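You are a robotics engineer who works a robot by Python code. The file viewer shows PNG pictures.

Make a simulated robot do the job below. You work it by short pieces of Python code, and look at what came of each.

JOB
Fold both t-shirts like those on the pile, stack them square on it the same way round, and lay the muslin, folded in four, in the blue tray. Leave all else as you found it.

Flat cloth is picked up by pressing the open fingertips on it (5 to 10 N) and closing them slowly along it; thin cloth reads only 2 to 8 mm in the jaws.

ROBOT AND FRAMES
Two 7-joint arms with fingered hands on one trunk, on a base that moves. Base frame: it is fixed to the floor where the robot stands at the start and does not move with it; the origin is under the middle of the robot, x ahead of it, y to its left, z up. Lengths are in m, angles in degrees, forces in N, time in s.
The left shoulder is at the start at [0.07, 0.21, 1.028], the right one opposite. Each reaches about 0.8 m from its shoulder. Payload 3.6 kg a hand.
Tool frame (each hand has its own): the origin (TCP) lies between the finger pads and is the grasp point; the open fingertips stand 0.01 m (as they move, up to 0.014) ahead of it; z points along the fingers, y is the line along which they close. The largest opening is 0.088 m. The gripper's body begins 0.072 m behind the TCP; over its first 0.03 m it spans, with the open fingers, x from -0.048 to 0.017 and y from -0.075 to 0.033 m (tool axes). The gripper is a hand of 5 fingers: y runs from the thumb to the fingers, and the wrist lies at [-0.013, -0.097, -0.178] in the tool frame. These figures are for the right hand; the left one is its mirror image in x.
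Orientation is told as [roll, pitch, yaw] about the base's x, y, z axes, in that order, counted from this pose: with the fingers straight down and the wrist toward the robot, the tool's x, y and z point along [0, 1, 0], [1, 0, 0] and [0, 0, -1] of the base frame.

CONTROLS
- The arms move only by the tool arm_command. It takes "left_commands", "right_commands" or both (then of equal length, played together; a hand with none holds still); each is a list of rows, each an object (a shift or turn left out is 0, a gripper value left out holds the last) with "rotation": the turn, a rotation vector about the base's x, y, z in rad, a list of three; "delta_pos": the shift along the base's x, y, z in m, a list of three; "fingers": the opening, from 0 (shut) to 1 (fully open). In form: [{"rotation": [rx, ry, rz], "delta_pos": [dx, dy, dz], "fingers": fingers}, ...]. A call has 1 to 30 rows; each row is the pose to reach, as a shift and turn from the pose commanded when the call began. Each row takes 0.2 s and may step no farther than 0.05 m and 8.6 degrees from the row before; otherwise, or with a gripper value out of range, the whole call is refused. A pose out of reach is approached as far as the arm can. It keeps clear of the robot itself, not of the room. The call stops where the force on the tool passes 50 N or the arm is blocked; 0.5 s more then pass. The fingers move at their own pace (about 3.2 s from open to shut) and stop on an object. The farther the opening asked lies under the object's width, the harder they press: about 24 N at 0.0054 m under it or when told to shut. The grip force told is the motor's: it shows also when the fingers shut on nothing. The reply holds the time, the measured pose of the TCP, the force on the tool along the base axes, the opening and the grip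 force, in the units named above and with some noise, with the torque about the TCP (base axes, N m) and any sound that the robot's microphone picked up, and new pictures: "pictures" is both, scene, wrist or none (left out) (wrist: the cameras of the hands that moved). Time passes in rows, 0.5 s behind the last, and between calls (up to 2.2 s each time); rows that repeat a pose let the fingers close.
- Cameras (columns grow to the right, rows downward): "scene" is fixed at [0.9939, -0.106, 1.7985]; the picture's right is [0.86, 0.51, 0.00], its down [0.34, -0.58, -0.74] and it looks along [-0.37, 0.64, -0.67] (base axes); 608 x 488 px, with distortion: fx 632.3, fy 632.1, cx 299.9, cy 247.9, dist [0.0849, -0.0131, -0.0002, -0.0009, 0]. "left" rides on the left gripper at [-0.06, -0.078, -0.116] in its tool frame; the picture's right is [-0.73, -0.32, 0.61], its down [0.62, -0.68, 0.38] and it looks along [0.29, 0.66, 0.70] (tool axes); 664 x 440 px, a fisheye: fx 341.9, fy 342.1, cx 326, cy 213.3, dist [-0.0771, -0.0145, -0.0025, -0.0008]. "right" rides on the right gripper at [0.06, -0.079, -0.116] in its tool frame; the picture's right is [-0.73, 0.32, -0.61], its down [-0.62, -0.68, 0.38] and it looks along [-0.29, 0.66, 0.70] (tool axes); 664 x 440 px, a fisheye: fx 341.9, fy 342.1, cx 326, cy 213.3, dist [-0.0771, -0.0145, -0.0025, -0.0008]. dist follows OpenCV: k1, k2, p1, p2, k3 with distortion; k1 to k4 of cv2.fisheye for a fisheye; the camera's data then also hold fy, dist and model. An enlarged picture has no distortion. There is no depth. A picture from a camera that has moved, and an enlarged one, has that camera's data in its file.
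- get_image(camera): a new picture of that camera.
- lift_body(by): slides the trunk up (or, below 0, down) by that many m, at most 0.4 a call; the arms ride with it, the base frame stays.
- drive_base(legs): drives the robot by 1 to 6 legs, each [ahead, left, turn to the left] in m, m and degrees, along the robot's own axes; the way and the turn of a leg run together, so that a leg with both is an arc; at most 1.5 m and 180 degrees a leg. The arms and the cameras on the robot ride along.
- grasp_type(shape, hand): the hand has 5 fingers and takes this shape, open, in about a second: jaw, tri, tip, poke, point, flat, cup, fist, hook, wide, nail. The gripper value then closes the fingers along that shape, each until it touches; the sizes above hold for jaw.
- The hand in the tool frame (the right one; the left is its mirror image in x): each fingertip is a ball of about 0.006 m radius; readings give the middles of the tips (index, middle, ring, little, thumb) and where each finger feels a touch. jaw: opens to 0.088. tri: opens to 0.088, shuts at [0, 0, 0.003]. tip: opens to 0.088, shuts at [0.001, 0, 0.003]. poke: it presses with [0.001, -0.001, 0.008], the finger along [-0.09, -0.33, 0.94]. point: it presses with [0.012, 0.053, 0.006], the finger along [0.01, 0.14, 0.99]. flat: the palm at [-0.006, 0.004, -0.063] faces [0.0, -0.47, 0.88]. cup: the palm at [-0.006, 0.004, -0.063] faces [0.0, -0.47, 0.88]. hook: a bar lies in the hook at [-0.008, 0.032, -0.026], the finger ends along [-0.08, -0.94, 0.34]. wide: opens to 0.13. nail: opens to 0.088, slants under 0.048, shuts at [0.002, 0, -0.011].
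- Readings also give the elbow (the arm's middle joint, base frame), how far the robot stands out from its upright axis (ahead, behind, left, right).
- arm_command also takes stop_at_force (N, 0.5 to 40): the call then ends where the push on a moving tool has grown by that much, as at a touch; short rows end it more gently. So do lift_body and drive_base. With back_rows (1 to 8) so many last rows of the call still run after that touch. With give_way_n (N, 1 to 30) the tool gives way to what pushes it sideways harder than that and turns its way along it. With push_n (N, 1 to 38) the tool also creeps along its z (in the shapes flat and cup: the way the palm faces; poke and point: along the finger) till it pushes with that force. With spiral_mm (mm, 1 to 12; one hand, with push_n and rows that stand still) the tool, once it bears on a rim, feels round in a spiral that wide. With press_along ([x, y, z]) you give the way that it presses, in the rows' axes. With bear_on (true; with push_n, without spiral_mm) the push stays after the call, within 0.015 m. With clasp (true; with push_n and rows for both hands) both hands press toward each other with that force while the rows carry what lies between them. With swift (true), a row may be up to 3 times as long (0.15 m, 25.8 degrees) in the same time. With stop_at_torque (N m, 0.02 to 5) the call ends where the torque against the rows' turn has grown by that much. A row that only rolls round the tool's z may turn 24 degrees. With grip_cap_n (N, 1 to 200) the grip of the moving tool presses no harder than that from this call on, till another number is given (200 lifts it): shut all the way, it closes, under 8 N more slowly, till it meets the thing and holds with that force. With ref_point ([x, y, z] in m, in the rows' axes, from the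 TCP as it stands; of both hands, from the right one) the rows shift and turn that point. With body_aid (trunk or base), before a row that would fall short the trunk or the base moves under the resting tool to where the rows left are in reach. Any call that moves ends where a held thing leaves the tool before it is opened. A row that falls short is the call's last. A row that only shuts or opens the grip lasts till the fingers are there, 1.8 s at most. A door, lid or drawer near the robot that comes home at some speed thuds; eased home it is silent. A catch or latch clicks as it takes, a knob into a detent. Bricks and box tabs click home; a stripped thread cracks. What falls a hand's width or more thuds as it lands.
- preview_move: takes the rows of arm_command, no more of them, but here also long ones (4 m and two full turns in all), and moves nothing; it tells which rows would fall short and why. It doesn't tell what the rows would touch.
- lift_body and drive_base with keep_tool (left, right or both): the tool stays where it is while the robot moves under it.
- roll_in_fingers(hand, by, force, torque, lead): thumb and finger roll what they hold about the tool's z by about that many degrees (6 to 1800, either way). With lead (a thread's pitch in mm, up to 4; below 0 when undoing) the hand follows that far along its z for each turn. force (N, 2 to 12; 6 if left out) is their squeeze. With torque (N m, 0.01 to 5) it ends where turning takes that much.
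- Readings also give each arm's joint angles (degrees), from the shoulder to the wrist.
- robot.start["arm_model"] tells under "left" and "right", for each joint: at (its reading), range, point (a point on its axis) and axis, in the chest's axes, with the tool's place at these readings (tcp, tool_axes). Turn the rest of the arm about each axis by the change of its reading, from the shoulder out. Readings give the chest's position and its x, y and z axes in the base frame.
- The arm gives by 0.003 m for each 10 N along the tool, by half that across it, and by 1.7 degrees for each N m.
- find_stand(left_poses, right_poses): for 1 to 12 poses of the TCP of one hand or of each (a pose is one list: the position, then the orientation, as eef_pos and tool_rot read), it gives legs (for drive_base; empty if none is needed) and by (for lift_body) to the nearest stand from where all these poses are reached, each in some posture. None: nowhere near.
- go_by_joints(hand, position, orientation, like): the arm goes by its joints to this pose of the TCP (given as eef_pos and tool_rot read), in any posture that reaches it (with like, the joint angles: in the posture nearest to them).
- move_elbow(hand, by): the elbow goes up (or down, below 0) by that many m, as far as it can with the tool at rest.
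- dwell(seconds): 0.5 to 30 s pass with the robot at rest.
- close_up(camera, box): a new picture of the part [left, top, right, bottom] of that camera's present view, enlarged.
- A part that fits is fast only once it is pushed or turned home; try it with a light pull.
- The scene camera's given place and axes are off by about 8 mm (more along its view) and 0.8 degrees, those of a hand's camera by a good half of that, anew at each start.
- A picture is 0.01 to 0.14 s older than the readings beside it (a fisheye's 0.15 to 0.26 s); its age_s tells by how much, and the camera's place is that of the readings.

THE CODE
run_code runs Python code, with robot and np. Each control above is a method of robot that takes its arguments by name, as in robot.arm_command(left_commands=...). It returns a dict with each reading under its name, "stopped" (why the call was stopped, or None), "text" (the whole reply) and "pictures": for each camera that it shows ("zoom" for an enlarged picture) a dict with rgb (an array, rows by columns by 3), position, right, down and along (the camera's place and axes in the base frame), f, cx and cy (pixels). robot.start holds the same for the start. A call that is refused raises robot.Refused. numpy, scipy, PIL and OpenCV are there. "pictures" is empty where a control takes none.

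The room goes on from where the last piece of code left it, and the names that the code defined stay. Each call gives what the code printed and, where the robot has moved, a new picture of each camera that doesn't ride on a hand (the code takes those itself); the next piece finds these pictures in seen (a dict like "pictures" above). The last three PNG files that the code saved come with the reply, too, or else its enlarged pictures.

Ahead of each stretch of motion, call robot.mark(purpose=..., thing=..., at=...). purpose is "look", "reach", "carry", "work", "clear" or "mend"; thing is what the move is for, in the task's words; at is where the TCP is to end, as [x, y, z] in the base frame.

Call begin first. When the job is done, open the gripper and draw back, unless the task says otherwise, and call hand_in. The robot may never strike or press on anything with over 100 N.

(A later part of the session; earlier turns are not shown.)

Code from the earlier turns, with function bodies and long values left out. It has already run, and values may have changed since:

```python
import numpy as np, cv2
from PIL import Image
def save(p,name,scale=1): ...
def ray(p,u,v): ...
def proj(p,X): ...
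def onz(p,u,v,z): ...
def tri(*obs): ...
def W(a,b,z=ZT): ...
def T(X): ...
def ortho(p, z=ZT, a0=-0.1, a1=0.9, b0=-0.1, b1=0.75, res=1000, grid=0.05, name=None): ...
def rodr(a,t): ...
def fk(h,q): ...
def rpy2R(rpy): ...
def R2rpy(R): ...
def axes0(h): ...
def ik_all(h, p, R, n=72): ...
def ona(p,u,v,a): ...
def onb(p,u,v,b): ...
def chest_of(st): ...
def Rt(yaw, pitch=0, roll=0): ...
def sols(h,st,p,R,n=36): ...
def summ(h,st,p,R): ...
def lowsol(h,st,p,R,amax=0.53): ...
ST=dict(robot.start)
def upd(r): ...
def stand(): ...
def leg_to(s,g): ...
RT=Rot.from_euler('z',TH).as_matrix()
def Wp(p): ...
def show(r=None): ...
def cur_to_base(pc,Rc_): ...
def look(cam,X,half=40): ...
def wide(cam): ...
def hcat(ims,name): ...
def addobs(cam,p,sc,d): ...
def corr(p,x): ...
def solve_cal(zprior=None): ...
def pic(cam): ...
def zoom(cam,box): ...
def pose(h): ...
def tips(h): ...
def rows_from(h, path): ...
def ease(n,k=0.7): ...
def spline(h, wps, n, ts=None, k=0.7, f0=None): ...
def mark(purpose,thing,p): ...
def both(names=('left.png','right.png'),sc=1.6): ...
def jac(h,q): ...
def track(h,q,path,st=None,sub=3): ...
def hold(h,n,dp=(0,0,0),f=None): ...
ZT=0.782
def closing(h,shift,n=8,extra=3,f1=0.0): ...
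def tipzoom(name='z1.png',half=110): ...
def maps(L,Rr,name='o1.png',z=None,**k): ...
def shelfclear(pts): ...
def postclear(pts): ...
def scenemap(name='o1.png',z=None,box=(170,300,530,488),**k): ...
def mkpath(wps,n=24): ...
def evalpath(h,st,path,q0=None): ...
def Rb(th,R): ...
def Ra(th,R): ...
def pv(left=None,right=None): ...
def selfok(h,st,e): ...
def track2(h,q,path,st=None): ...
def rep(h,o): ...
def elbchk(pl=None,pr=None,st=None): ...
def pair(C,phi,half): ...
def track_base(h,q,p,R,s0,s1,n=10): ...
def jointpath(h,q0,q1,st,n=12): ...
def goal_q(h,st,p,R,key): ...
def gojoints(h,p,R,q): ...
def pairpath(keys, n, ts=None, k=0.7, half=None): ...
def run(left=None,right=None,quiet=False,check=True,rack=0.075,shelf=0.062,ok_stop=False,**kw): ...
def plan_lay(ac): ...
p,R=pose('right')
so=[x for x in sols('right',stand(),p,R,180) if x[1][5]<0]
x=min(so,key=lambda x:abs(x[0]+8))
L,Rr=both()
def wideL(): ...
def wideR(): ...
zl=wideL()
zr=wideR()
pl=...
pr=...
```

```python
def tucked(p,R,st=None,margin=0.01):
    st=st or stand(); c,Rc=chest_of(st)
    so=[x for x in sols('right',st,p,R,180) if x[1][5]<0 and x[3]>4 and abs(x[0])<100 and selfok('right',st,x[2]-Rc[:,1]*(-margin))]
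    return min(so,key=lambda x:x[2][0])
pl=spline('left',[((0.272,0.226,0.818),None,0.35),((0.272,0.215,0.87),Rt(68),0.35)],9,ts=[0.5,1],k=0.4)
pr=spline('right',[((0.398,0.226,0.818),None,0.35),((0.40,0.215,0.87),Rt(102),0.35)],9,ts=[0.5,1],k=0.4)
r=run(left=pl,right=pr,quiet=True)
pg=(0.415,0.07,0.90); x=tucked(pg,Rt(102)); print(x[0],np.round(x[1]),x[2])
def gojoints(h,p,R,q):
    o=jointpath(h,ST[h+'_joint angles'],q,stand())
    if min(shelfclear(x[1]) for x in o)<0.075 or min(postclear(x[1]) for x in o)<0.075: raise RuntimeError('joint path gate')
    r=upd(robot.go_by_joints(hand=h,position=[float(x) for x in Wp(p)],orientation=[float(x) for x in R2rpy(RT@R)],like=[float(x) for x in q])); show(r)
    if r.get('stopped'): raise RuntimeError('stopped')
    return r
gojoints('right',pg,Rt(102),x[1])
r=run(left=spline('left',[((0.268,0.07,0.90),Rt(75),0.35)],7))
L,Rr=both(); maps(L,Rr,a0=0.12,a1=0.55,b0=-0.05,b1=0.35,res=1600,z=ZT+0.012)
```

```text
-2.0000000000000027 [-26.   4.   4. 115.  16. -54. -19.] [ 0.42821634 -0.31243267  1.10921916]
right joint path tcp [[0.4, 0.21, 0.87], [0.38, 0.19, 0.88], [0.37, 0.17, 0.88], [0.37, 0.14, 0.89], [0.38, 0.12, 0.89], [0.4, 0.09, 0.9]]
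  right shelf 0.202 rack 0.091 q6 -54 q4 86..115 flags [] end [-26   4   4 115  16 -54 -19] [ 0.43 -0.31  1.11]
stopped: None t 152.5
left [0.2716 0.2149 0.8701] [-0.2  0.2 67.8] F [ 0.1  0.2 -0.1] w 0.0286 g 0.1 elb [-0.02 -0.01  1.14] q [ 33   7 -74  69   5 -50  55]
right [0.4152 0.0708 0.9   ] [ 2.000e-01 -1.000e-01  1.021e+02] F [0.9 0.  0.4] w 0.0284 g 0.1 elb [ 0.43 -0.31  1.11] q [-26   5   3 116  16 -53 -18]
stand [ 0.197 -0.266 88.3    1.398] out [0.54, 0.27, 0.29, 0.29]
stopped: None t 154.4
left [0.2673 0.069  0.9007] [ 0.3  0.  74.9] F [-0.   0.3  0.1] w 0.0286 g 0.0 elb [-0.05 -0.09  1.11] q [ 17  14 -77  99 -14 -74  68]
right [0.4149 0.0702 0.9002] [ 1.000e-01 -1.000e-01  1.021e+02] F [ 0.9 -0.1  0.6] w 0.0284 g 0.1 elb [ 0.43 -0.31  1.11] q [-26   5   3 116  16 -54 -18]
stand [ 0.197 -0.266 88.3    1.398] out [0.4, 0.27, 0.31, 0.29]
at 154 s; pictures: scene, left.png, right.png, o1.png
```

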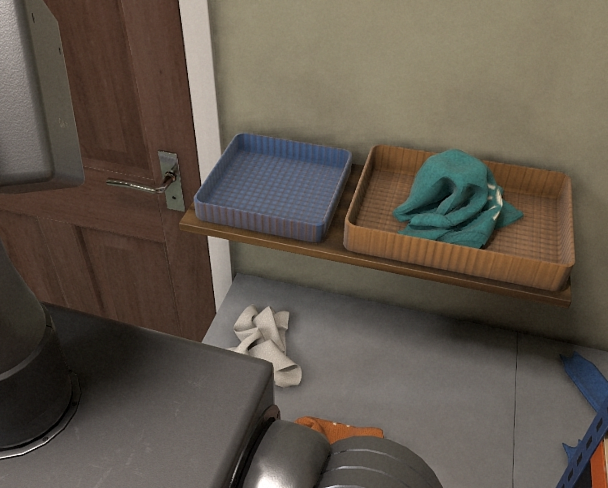

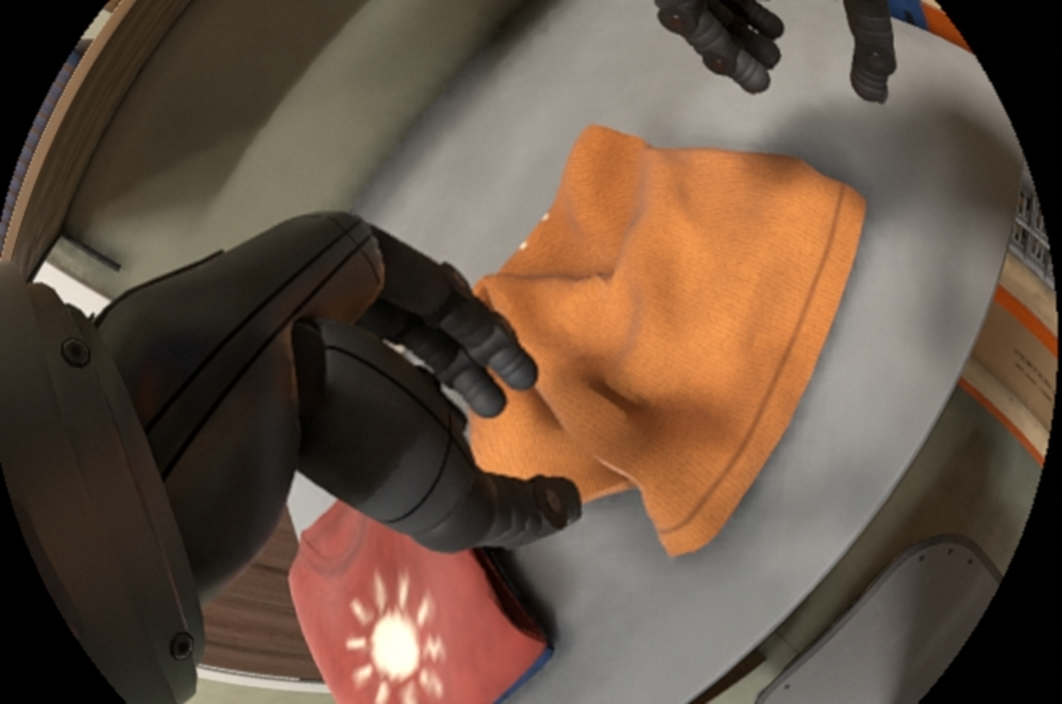

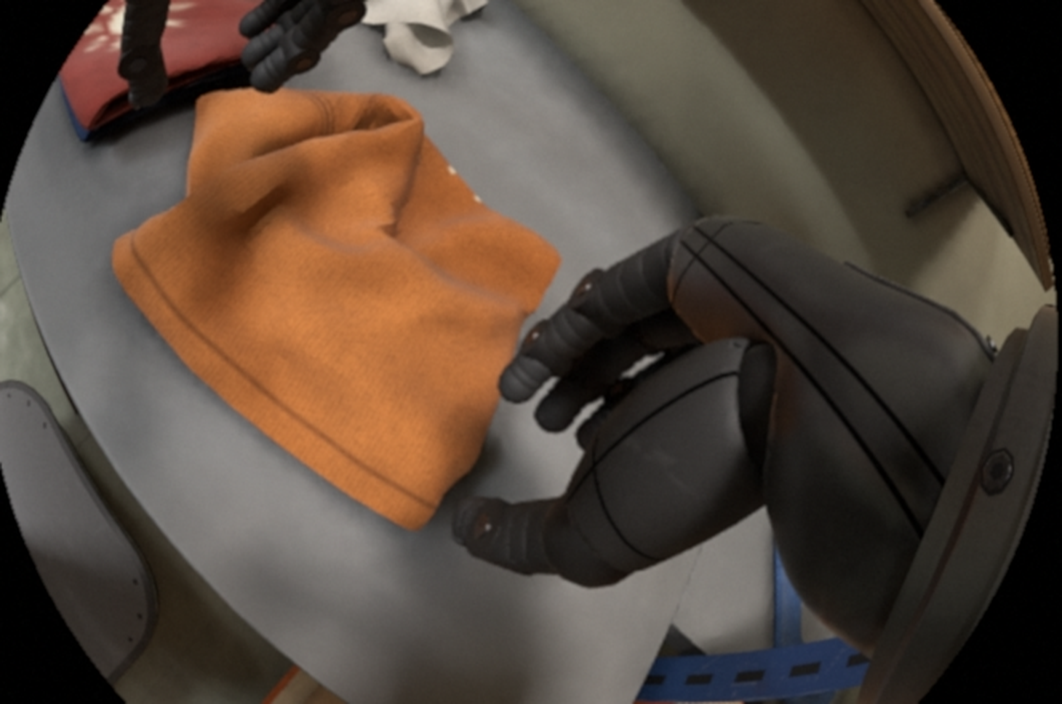

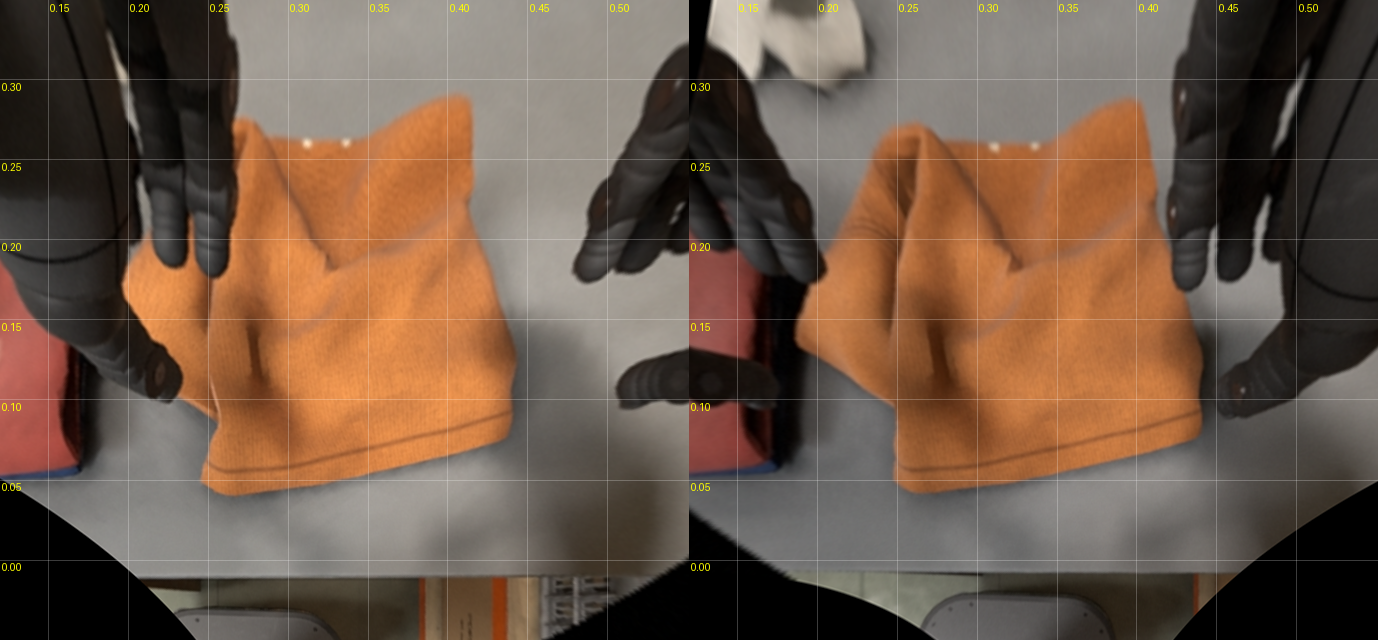

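```python
zz=zoom('left',[440,60,664,300]); save(zz,'z1.png')
for G in [(0.24,-0.23,88,1.22),(0.25,-0.225,90,1.25)]:
    print(G); s0=stand(); s1=G[:3]+(s0[3],)
    qs={}
    for h,p,y in (('left',(0.275,0.055,0.80),80),('right',(0.412,0.083,0.80),102)):
        q=track2(h,ST[h+'_joint angles'],mkpath([pose(h),((p[0],p[1],0.83),Rt(y))],5))[-1][0]
        q=track_base(h,q,(p[0],p[1],0.83),Rt(y),s0,s1); q=track_base(h,q,(p[0],p[1],0.83),Rt(y),s1,G)
        a1=0.272 if h=='left' else 0.405
        rep(h,track2(h,q,mkpath([(p,Rt(y)),((p[0],0.14,0.87),Rt(y,-22)),((a1,0.26,0.905),Rt(y,-28)),((a1,0.37,0.86),Rt(y,-20)),((a1,0.44,0.812),Rt(y,-15)),((a1,0.475,0.808),Rt(y,-15))],24),G))
```

```text
(0.24, -0.23, 88, 1.22)
  left base shelf 0.364 rack 0.381 q6 -67 q4 83..91 flags [] end [  9  17 -79  91 -25 -67  81] [-0.03 -0.1   1.1 ]
  left base shelf 0.201 rack 0.381 q6 -80 q4 96..126 flags [(8, 'J117')] end [  94  -15 -142  126   35  -79  155] [0.14 0.13 1.22]
  left shelf 0.133 rack 0.375 q6 -79 q4 25..125 flags [(1, 'J117')] end [ 52 -11 -38  25  -7 -28  39] [0.12 0.09 1.05]
  right base shelf 0.337 rack 0.151 q6 -41 q4 98..102 flags [] end [-27   4  -6 102   8 -38 -11] [ 0.47 -0.28  1.11]
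  right base shelf 0.337 rack 0.152 q6 -73 q4 106..139 flags [] end [-29   3  -5 139   5 -73  -8] [ 0.46 -0.29  0.94]
  right shelf 0.142 rack 0.154 q6 -66 q4 45..138 flags [] end [ 41   0  -8  45  18 -34 -16] [0.46 0.05 1.01]
(0.25, -0.225, 90, 1.25)
  left base shelf 0.364 rack 0.381 q6 -66 q4 83..92 flags [] end [  9  17 -80  92 -25 -66  80] [-0.02 -0.1   1.1 ]
  left base shelf 0.364 rack 0.381 q6 -80 q4 96..123 flags [] end [-13  10 -55 123 -30 -80  42] [ 0.01 -0.21  0.95]
  left shelf 0.125 rack 0.375 q6 -75 q4 18..121 flags [(22, 'X'), (23, 'X')] end [ 52 -13 -40  18  -9 -22  43] [0.13 0.09 1.09]
  right base shelf 0.337 rack 0.154 q6 -41 q4 99..103 flags [] end [-29   1  -4 103   7 -38 -13] [ 0.46 -0.28  1.12]
  right base shelf 0.337 rack 0.155 q6 -65 q4 107..135 flags [] end [-33   0  -4 135   4 -65 -10] [ 0.46 -0.3   0.98]
  right shelf 0.138 rack 0.145 q6 -59 q4 42..134 flags [] end [ 39   1  -8  42  18 -30 -15] [0.46 0.06 1.03]
at 154 s; pictures: z1.png
```

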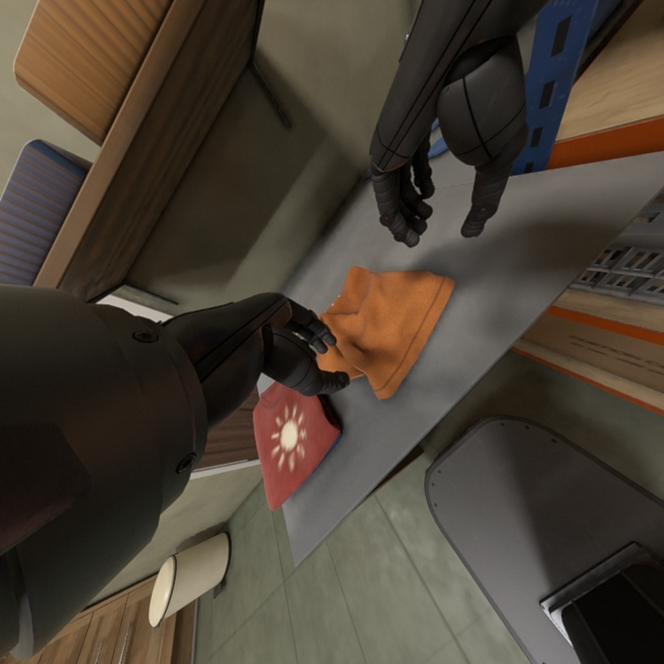

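```python
mark('mend','orange t-shirt',(0.426,0.086,0.795))
r=run(left=spline('left',[((0.260,0.053,0.905),Rt(80),0.29)],3),right=spline('right',[((0.426,0.086,0.905),Rt(102),0.29)],3),quiet=True)
def base_move(G,keep='both'):
    s0=stand(); s1=tuple(G[:3])+(s0[3],)
    for h in ('left','right'):
        if keep in('both',h):
            q=ST[h+'_joint angles']; out=[]
            for t in np.linspace(0,1,11)[1:]:
                o=track2(h,q,[pose(h)+(None,)],st=tuple(np.array(s0)*(1-t)+np.array(s1)*t))[0]; q=o[0]; out.append(o)
            if min(postclear(x[1]) for x in out)<0.075 or min(shelfclear(x[1]) for x in out)<0.062 or any(x[3] for x in out): rep(h,out); raise RuntimeError('base gate')
    kw={'keep_tool':keep} if keep else {}
    r=upd(robot.drive_base(legs=[leg_to(s0,G)],**kw))
    if r.get('stopped'): show(r); raise RuntimeError('stopped')
    return r
def trunk(by,keep=None):
    s0=stand(); s1=s0[:3]+(s0[3]+by,)
    for h in ('left','right'):
        q=ST[h+'_joint angles']; out=[]
        for t in np.linspace(0,1,9)[1:]:
            p,R=pose(h); p=p+(0 if keep in('both',h) else np.array([0,0,by*t]))
            o=track2(h,q,[(p,R,None)],st=tuple(np.array(s0)*(1-t)+np.array(s1)*t))[0]; q=o[0]; out.append(o)
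        if min(postclear(x[1]) for x in out)<0.075 or min(shelfclear(x[1]) for x in out)<0.062 or (keep in('both',h) and any(x[3] for x in out)): rep(h,out); raise RuntimeError('trunk gate')
    kw={'keep_tool':keep} if keep else {}
    r=upd(robot.lift_body(by=float(round(by,3)),**kw))
    if r.get('stopped'): show(r); raise RuntimeError('stopped')
    return r
base_move((0.24,-0.23,88)); r=trunk(-0.09); show(r)
pl=spline('left',[((0.260,0.053,0.801),Rt(80),None)],3); pr=spline('right',[((0.426,0.086,0.801),Rt(102),None)],3)
r=run(left=pl+[pl[-1]]*5,right=pr+[pr[-1]]*5,push_n=5,check=False)
print(np.round(tips('left'),4),np.round(tips('right'),4))
def tipzoom(name='z1.png',half=110):
    zl=zoom('left',[335-half,270-half,335+half,min(440,270+half)]); zr=zoom('right',[320-half,270-half,320+half,min(440,270+half)])
    hcat([Image.fromarray(zl['rgb']),Image.fromarray(zr['rgb'])],name); return zl,zr
tipzoom()
```

```text
stopped: None t 158.9
left [0.2602 0.0522 0.8143] [-0.2 -0.1 79.7] F [-0.2  0.6  0.3] w 0.0252 g 0.1 elb [-0.05 -0.11  1.01] q [  7  22 -75 111 -23 -78  72]
right [0.4254 0.0849 0.8149] [ 1.000e-01 -1.000e-01  1.018e+02] F [ 1.1 -0.6  0.5] w 0.0255 g 0.2 elb [ 0.47 -0.3   1.03] q [-30   5  -4 119   9 -52 -11]
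stand [ 0.243 -0.229 87.8    1.306] out [0.38, 0.27, 0.36, 0.29]
stopped: None t 161.0
left [0.2596 0.0525 0.7931] [-0.3 -0.2 79.8] F [-0.4  0.3  2.7] w 0.025 g 0.0 elb [-0.05 -0.11  1.01] q [  6  22 -75 106 -24 -74  74]
right [0.4254 0.0858 0.7939] [  0.2  -0.4 101.8] F [-0.9 -0.3  5.4] w 0.0258 g 0.0 elb [ 0.48 -0.29  1.03] q [-29   6  -4 114  10 -48 -11]
stand [ 0.243 -0.229 87.8    1.307] out [0.38, 0.27, 0.36, 0.29]
[[0.2695 0.0695 0.7901]
 [0.2549 0.0725 0.789 ]
 [0.2405 0.0752 0.7926]
 [0.228  0.0801 0.803 ]
 [0.2563 0.033  0.7902]] [[0.4162 0.1032 0.7908]
 [0.4299 0.1066 0.7907]
 [0.4445 0.1102 0.7937]
 [0.4567 0.1134 0.8046]
 [0.4291 0.067  0.7919]]
at 161 s; pictures: scene, z1.png
```

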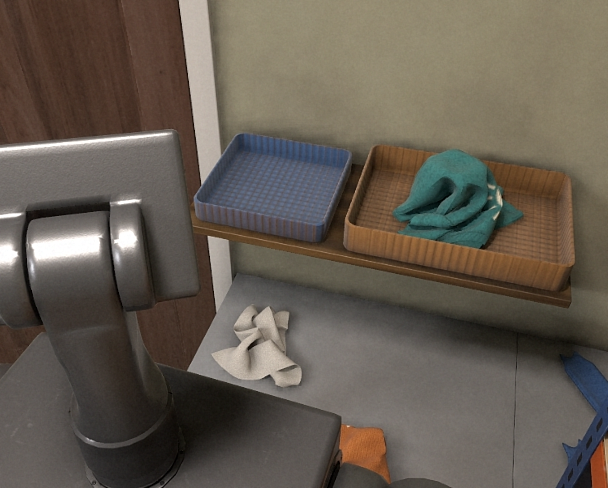

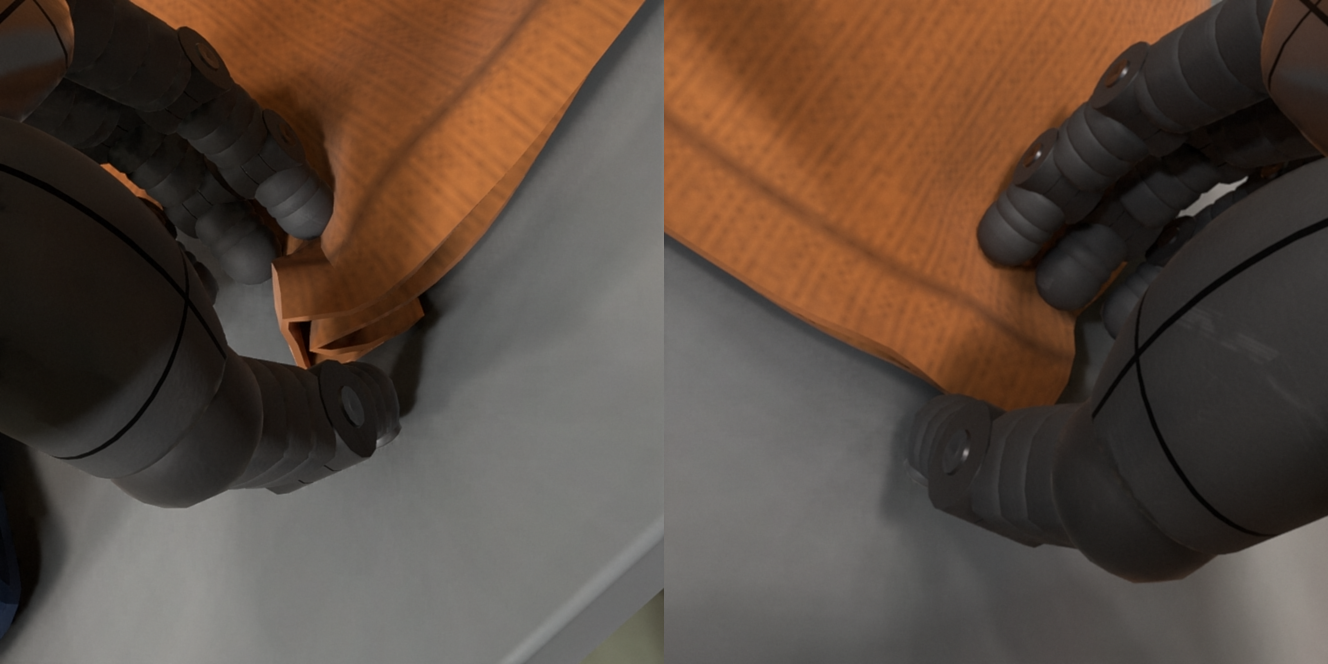

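```python
mark('mend','orange t-shirt',(0.41,0.33,0.90))
r=run(left=hold('left',1)+closing('left',(0.002,0.011,0),n=6),right=hold('right',1)+closing('right',(-0.002,0.011,0),n=6),push_n=5,check=False)
pl=spline('left',[((0.260,0.085,0.835),Rt(78,-12),None),((0.256,0.16,0.895),Rt(78,-24),None),((0.25,0.26,0.925),Rt(78,-28),None),((0.248,0.335,0.905),Rt(78,-24),None)],18,ts=[0.18,0.45,0.75,1])
pr=spline('right',[((0.424,0.115,0.835),Rt(100,-12),None),((0.422,0.18,0.895),Rt(100,-24),None),((0.418,0.27,0.925),Rt(100,-28),None),((0.416,0.34,0.905),Rt(100,-24),None)],18,ts=[0.18,0.45,0.75,1])
r=run(left=pl,right=pr)
L,Rr=both()
zz=zoom('scene',[260,330,460,488]); save(zz,'z1.png')
```

```text
stopped: None t 163.7
left [0.2617 0.0637 0.792 ] [-0.  -0.2 80.3] F [-1.3  0.8  5.3] w 0.0049 g 24.1 elb [-0.05 -0.1   1.01] q [  7  20 -74 105 -23 -74  73]
right [0.4237 0.0971 0.793 ] [ 1.000e-01 -3.000e-01  1.018e+02] F [ 1.5 -0.1  5.4] w 0.0048 g 23.9 elb [ 0.47 -0.28  1.02] q [-27   5  -4 113   9 -49 -11]
stand [ 0.243 -0.229 87.8    1.307] out [0.38, 0.27, 0.35, 0.28]
stopped: None t 168.2
left [0.2481 0.3356 0.9022] [  0.2 -23.9  77.7] F [-0.7  1.3 -1.1] w 0.0 g 24.0 elb [-0.03  0.    1.05] q [ 28  18 -59  90 -19 -52  63]
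right [0.4164 0.3404 0.9019] [-1.000e-01 -2.380e+01  1.003e+02] F [ 0.7 -1.  -0.7] w 0.0 g 23.8 elb [ 0.52 -0.1   1.01] q [  8  13 -15  94  10 -38   5]
stand [ 0.243 -0.229 87.8    1.307] out [0.61, 0.27, 0.36, 0.33]
at 169 s; pictures: scene, left.png, right.png, z1.png
```

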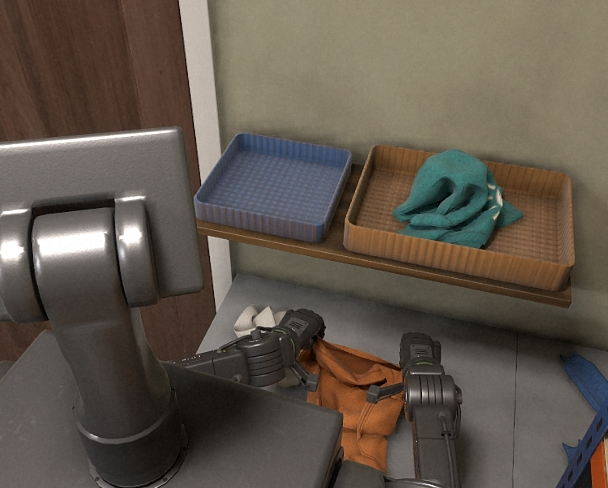

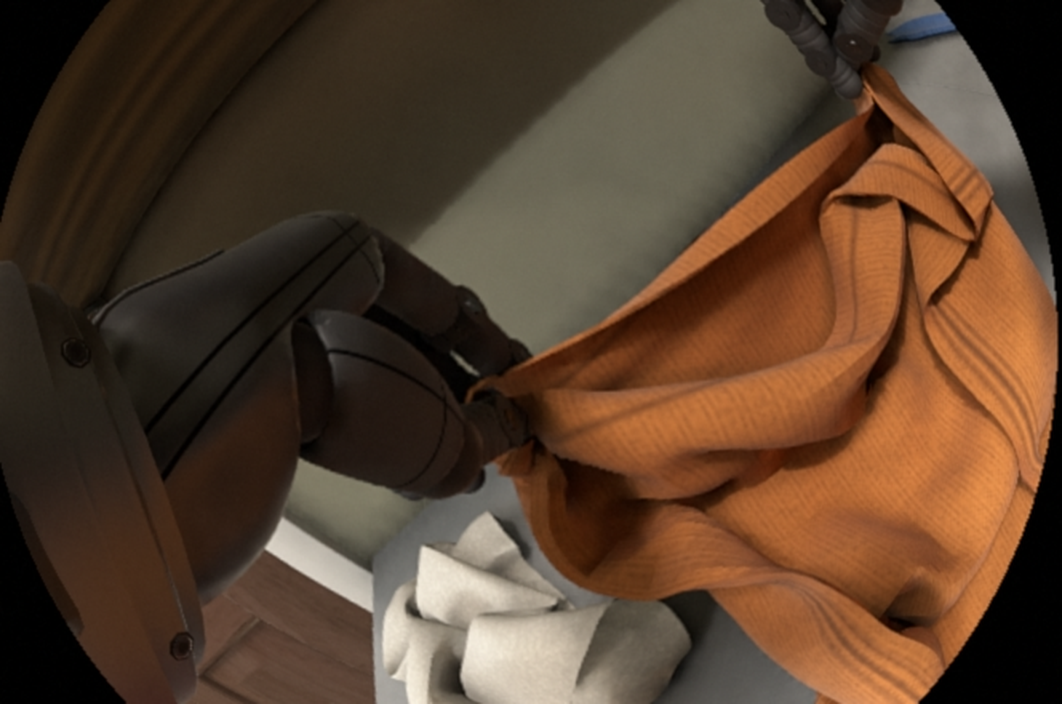

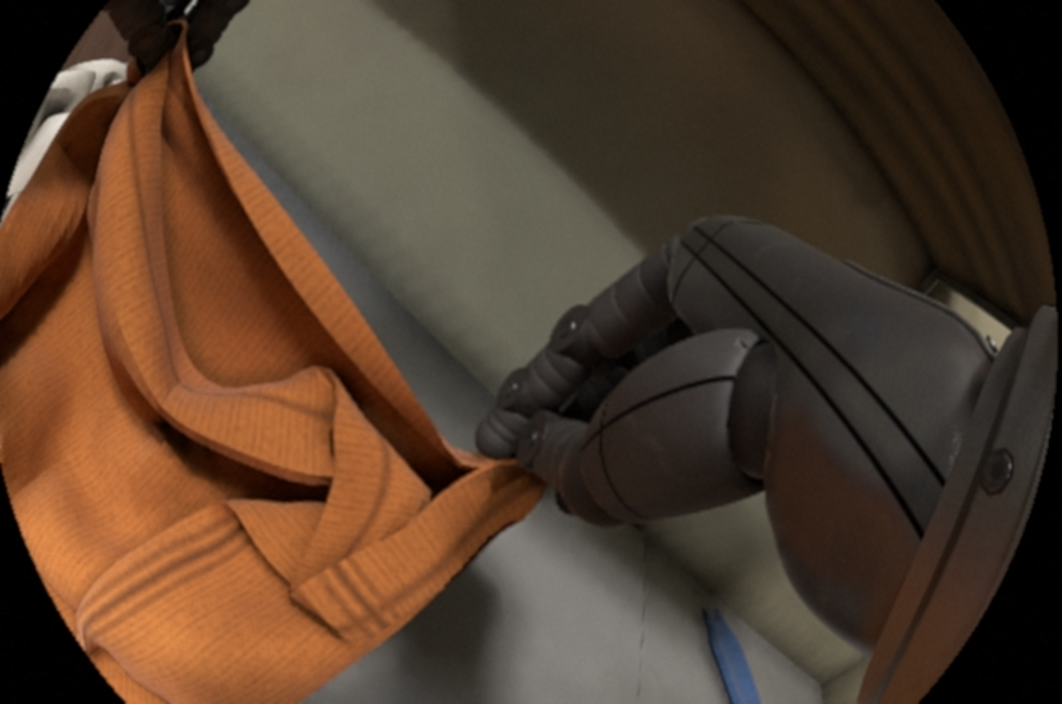

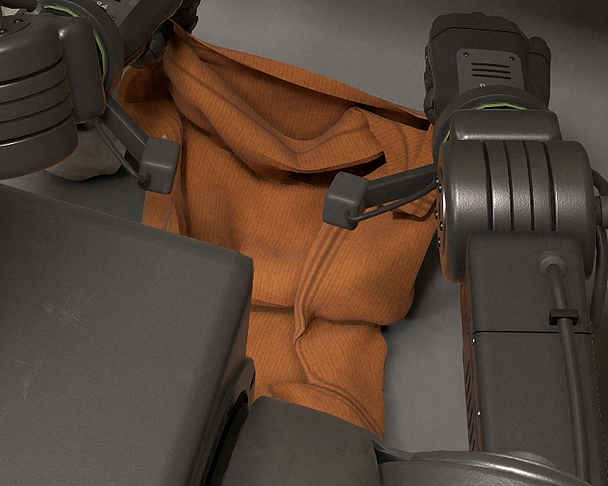

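```python
mark('mend','orange t-shirt',(0.415,0.45,0.812))
r=run(left=spline('left',[((0.247,0.395,0.888),Rt(78,-22),None)],5),right=spline('right',[((0.416,0.40,0.888),Rt(100,-22),None)],5),quiet=True)
trunk(-0.065)
r=run(left=spline('left',[((0.247,0.440,0.810),Rt(78,-16),None)],5),right=spline('right',[((0.416,0.452,0.810),Rt(100,-16),None)],5))
L,Rr=both()
zz=scenemap(box=(230,300,480,488),a0=0.1,a1=0.55,b0=0.1,b1=0.55,res=1800)
```

```text
stopped: None t 174.5
left [0.2476 0.4401 0.809 ] [  0.1 -15.7  78.1] F [ 0.2  0.6 -0.7] w 0.0 g 24.0 elb [0.04 0.08 1.03] q [ 45   6 -59  52   1 -37  53]
right [0.4159 0.4514 0.8098] [-1.000e-01 -1.590e+01  1.001e+02] F [ 0.5 -1.4  0. ] w 0.0 g 24.3 elb [0.5  0.03 1.01] q [ 35   9 -24  54  19 -32   2]
stand [ 0.243 -0.229 87.8    1.242] out [0.72, 0.27, 0.3, 0.31]
at 175 s; pictures: scene, left.png, right.png, o1.png
```

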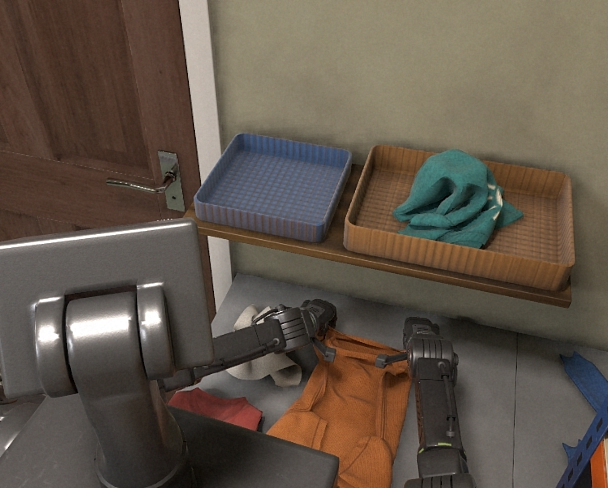

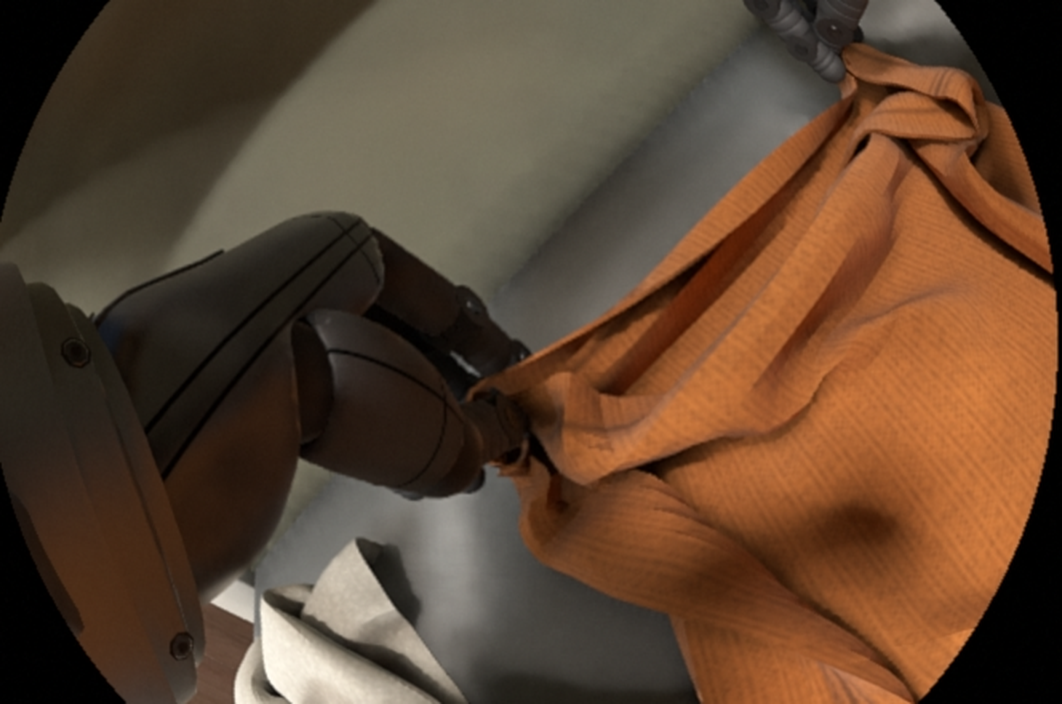

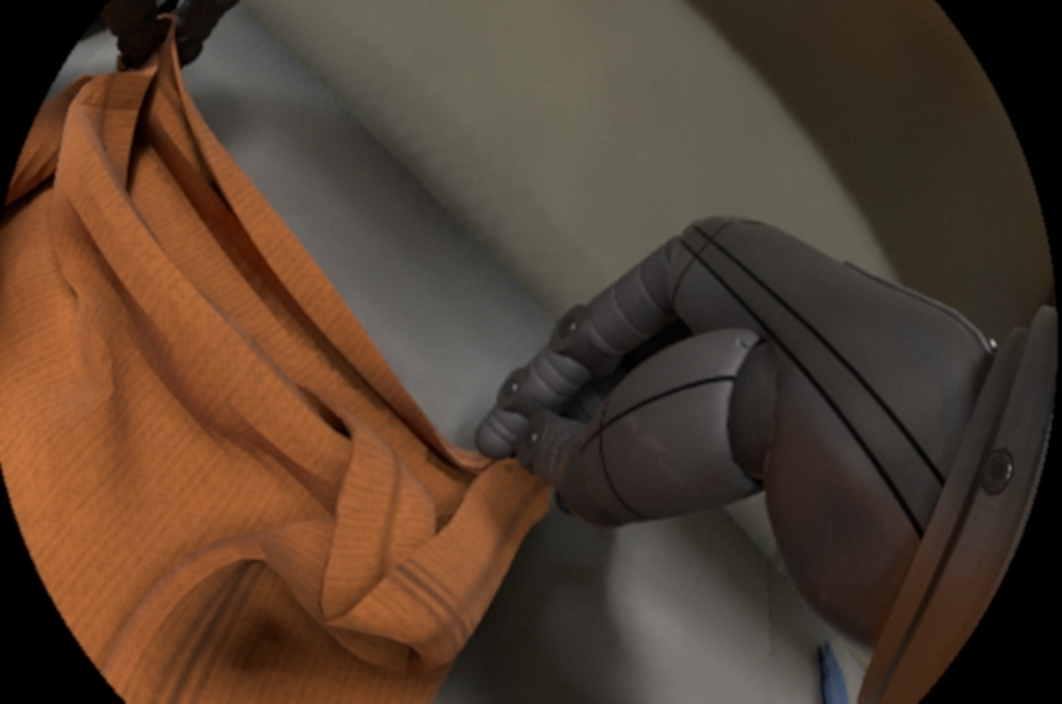

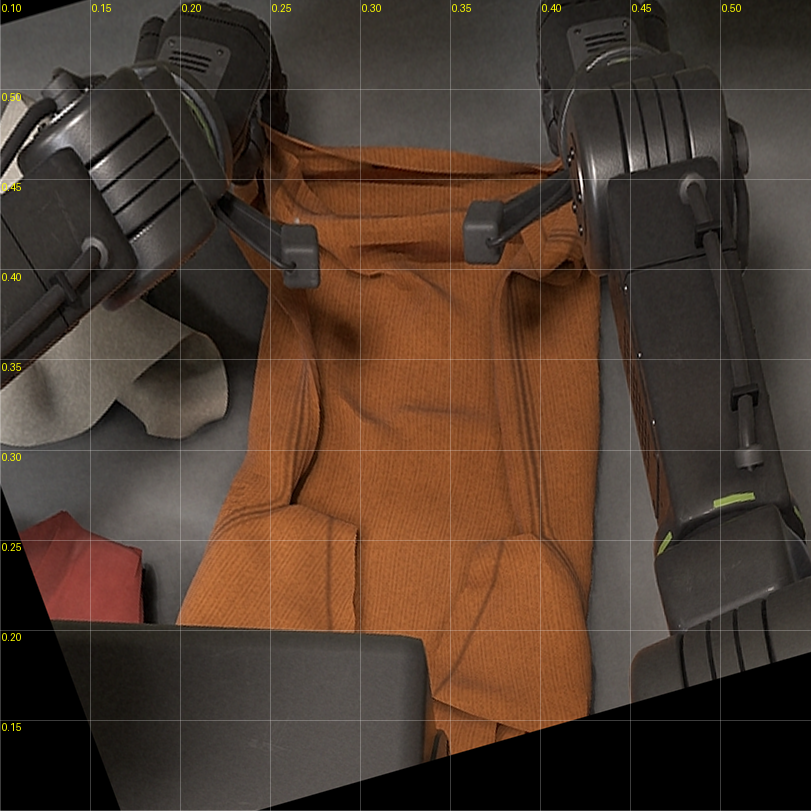

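```python
zr=zoom('right',[120,240,360,440]); zl=zoom('left',[270,200,450,380])
hcat([Image.fromarray(zl['rgb']),Image.fromarray(zr['rgb'])],'z1.png')
zl2=zoom('left',[480,0,660,180]); zs_=zoom('scene',[340,320,430,410]); hcat([Image.fromarray(zl2['rgb']),Image.fromarray(zs_['rgb'])],'z2.png')
X,e=tri((Rr,326/1.6,622/1.6),(L,975/1.6,150/1.6)); print(T(X),e)
```

```text
[0.4014 0.3854 0.7954] [0.0007, 0.0007]
at 175 s; pictures: z1.png, z2.png
```

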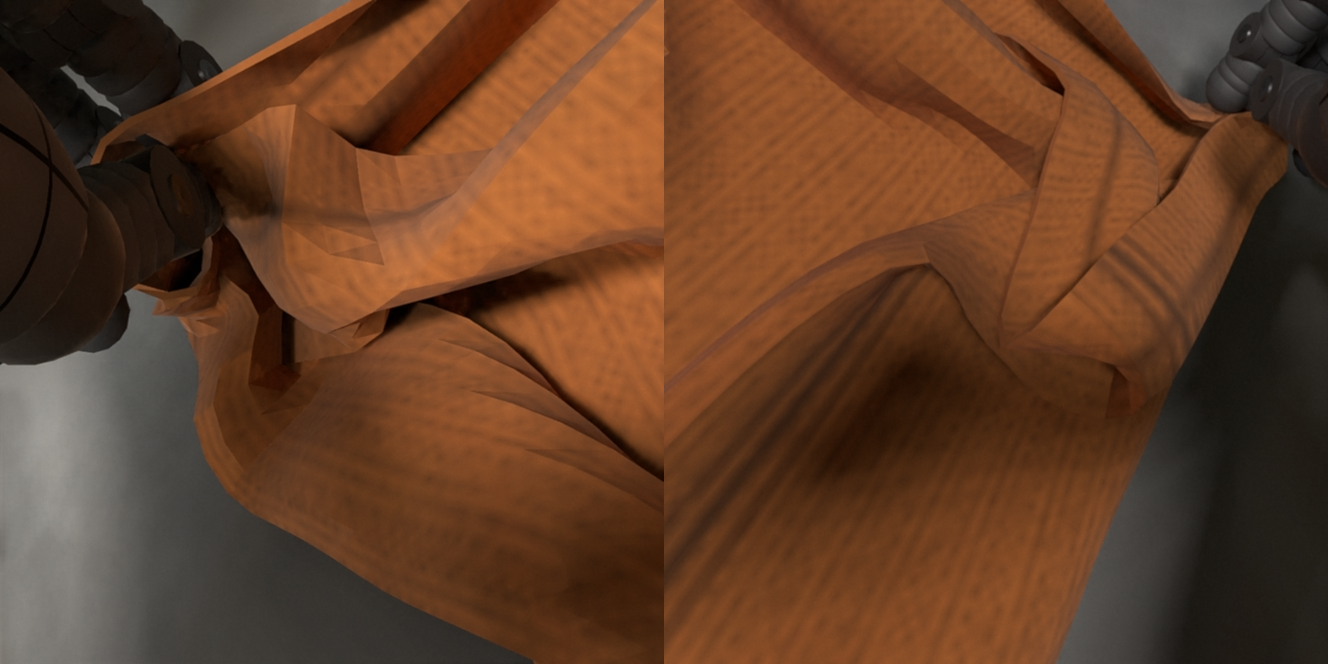

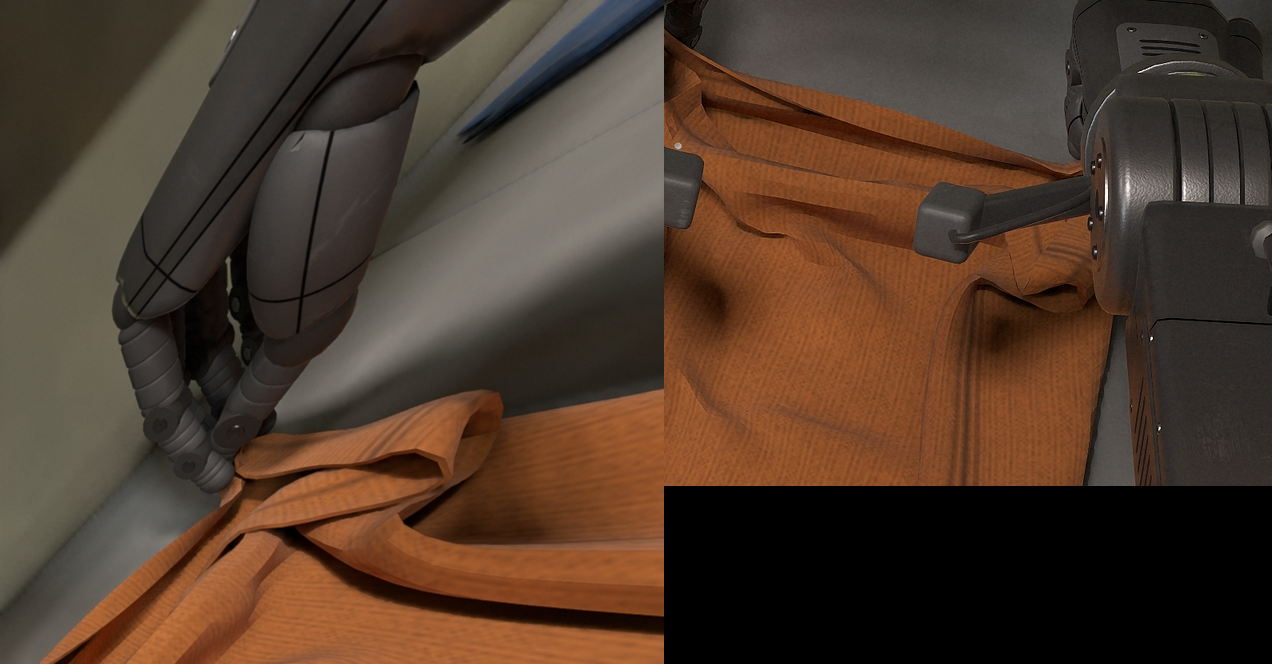

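```python
mark('mend','orange t-shirt',(0.403,0.391,0.802))
pr=spline('right',[((0.416,0.470,0.808),Rt(100,-10),0.3),((0.414,0.470,0.84),Rt(98,-8),0.4),((0.404,0.392,0.838),Rt(95,-5),0.4)],15,ts=[0.35,0.6,1],k=0.4)
r=run(right=pr)
Rr=pic('right'); save(Rr,'right.png',1.6)
zl2=zoom('left',[480,0,660,180]); zr=zoom('right',[200,170,420,390]); hcat([Image.fromarray(zl2['rgb']),Image.fromarray(zr['rgb'])],'z2.png')
```

```text
stopped: None t 178.1
left [0.2474 0.4399 0.809 ] [  0.1 -15.7  78.1] F [-0.6  1.2 -0.7] w 0.0 g 23.5 elb [0.04 0.08 1.03] q [ 45   6 -59  52   1 -37  53]
right [0.4035 0.3922 0.8378] [-0.3 -5.3 94.8] F [ 0.5 -0.4 -0.3] w 0.0354 g 0.1 elb [0.52 0.   0.99] q [ 30  14 -29  77  12 -57  20]
stand [ 0.243 -0.229 87.8    1.241] out [0.7, 0.27, 0.3, 0.34]
at 178 s; pictures: scene, right.png, z2.png
```

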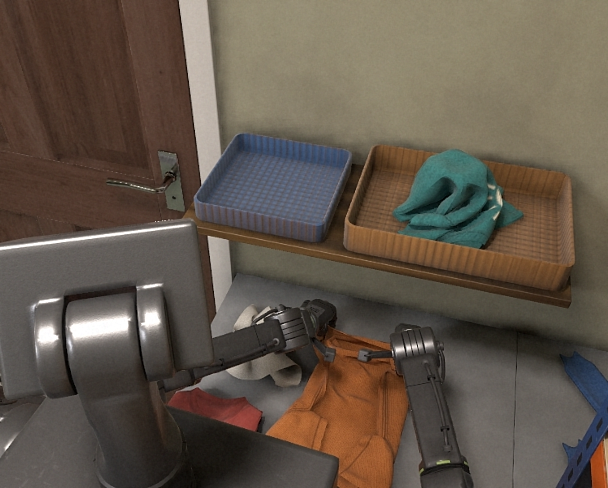

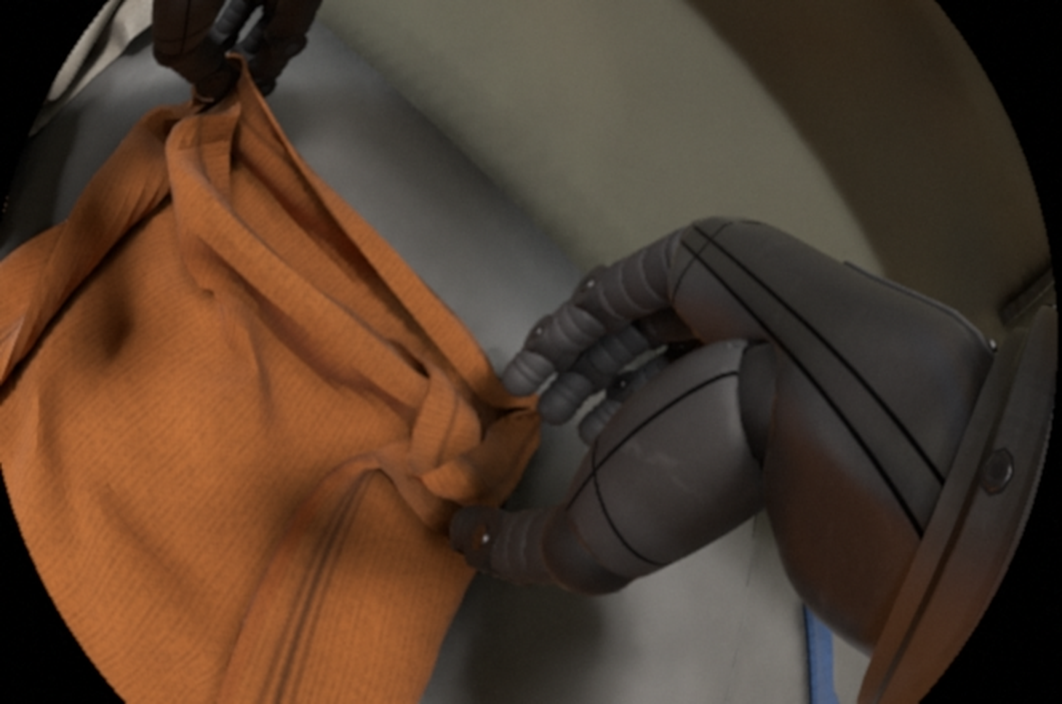

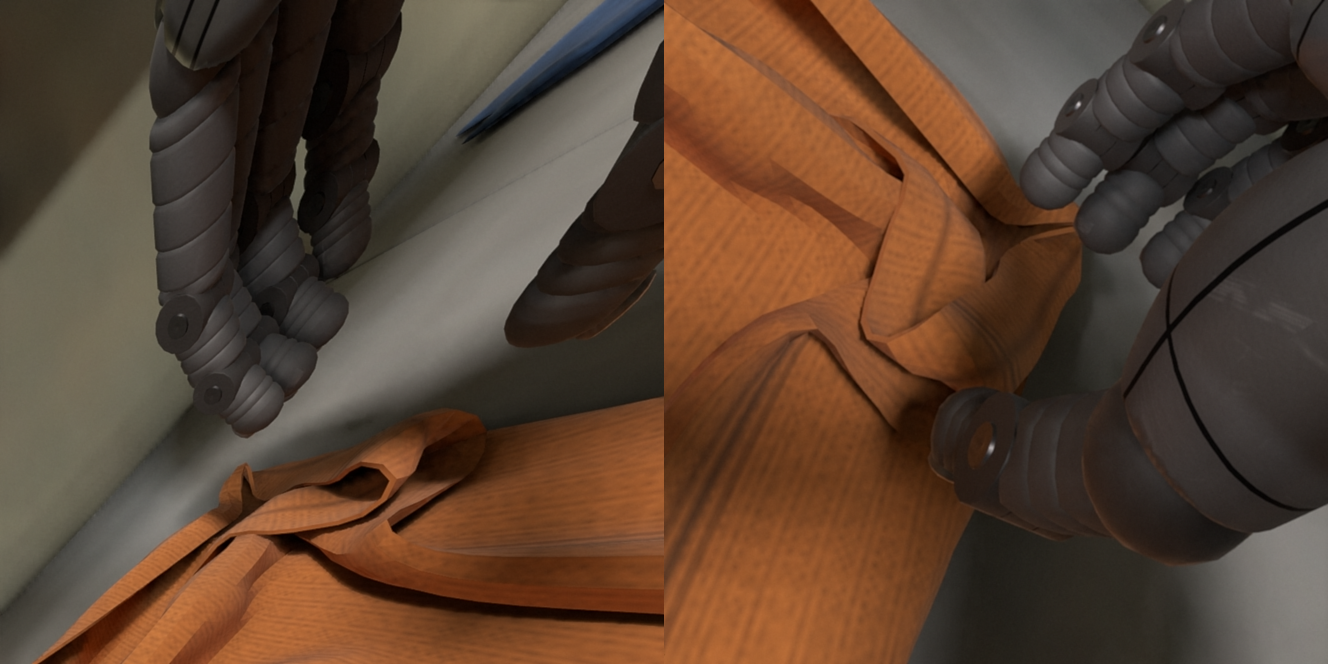

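```python
X,e=tri((zl2,385,480),(zr,868-664,335)); K=T(X); print(K,e)
X2,e=tri((zl2,392,525),(zr,810-664,333)); print('pleat',T(X2),e)
a0,b0=K[0]+0.004,K[1]+0.004
mark('mend','orange t-shirt',(a0,b0,0.802))
r=run(right=spline('right',[((a0,b0,0.8015),Rt(95,-5),None)],5),quiet=True)
r=run(right=closing('right',(0,0.004,0),n=7),check=False)
r=run(right=spline('right',[((a0+0.012,b0+0.025,0.84),Rt(95,-10),None)],5))
Rr=pic('right'); save(Rr,'right.png',1.6); L=pic('left'); save(L,'left.png',1.6)
```

```text
[0.3886 0.3835 0.8143] [0.0024, 0.0024]
pleat [0.382  0.3798 0.8064] [0.001, 0.001]
stopped: None t 183.0
left [0.2475 0.4401 0.8089] [  0.1 -15.7  78.1] F [-1.3  1.3 -0.2] w 0.0 g 23.8 elb [0.04 0.08 1.03] q [ 45   6 -59  52   1 -37  53]
right [0.3935 0.3916 0.802 ] [ 0.3 -5.1 94.8] F [ 0.4 -0.7  0.2] w 0.0037 g 24.1 elb [0.51 0.   0.99] q [ 30  13 -32  70  11 -51  22]
stand [ 0.243 -0.229 87.8    1.242] out [0.7, 0.27, 0.29, 0.34]
stopped: None t 184.8
left [0.2476 0.44   0.8088] [  0.1 -15.7  78.1] F [-0.2  1.1 -0.7] w 0.0 g 24.1 elb [0.04 0.08 1.03] q [ 45   6 -59  52   1 -37  53]
right [0.4044 0.4125 0.8405] [ 0.1 -9.6 95.2] F [ 0.6 -0.6 -1.3] w 0.002 g 24.0 elb [0.52 0.01 1.  ] q [ 32  14 -30  73  12 -51  21]
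stand [ 0.243 -0.229 87.8    1.242] out [0.7, 0.27, 0.29, 0.34]
at 186 s; pictures: scene, right.png, left.png
```

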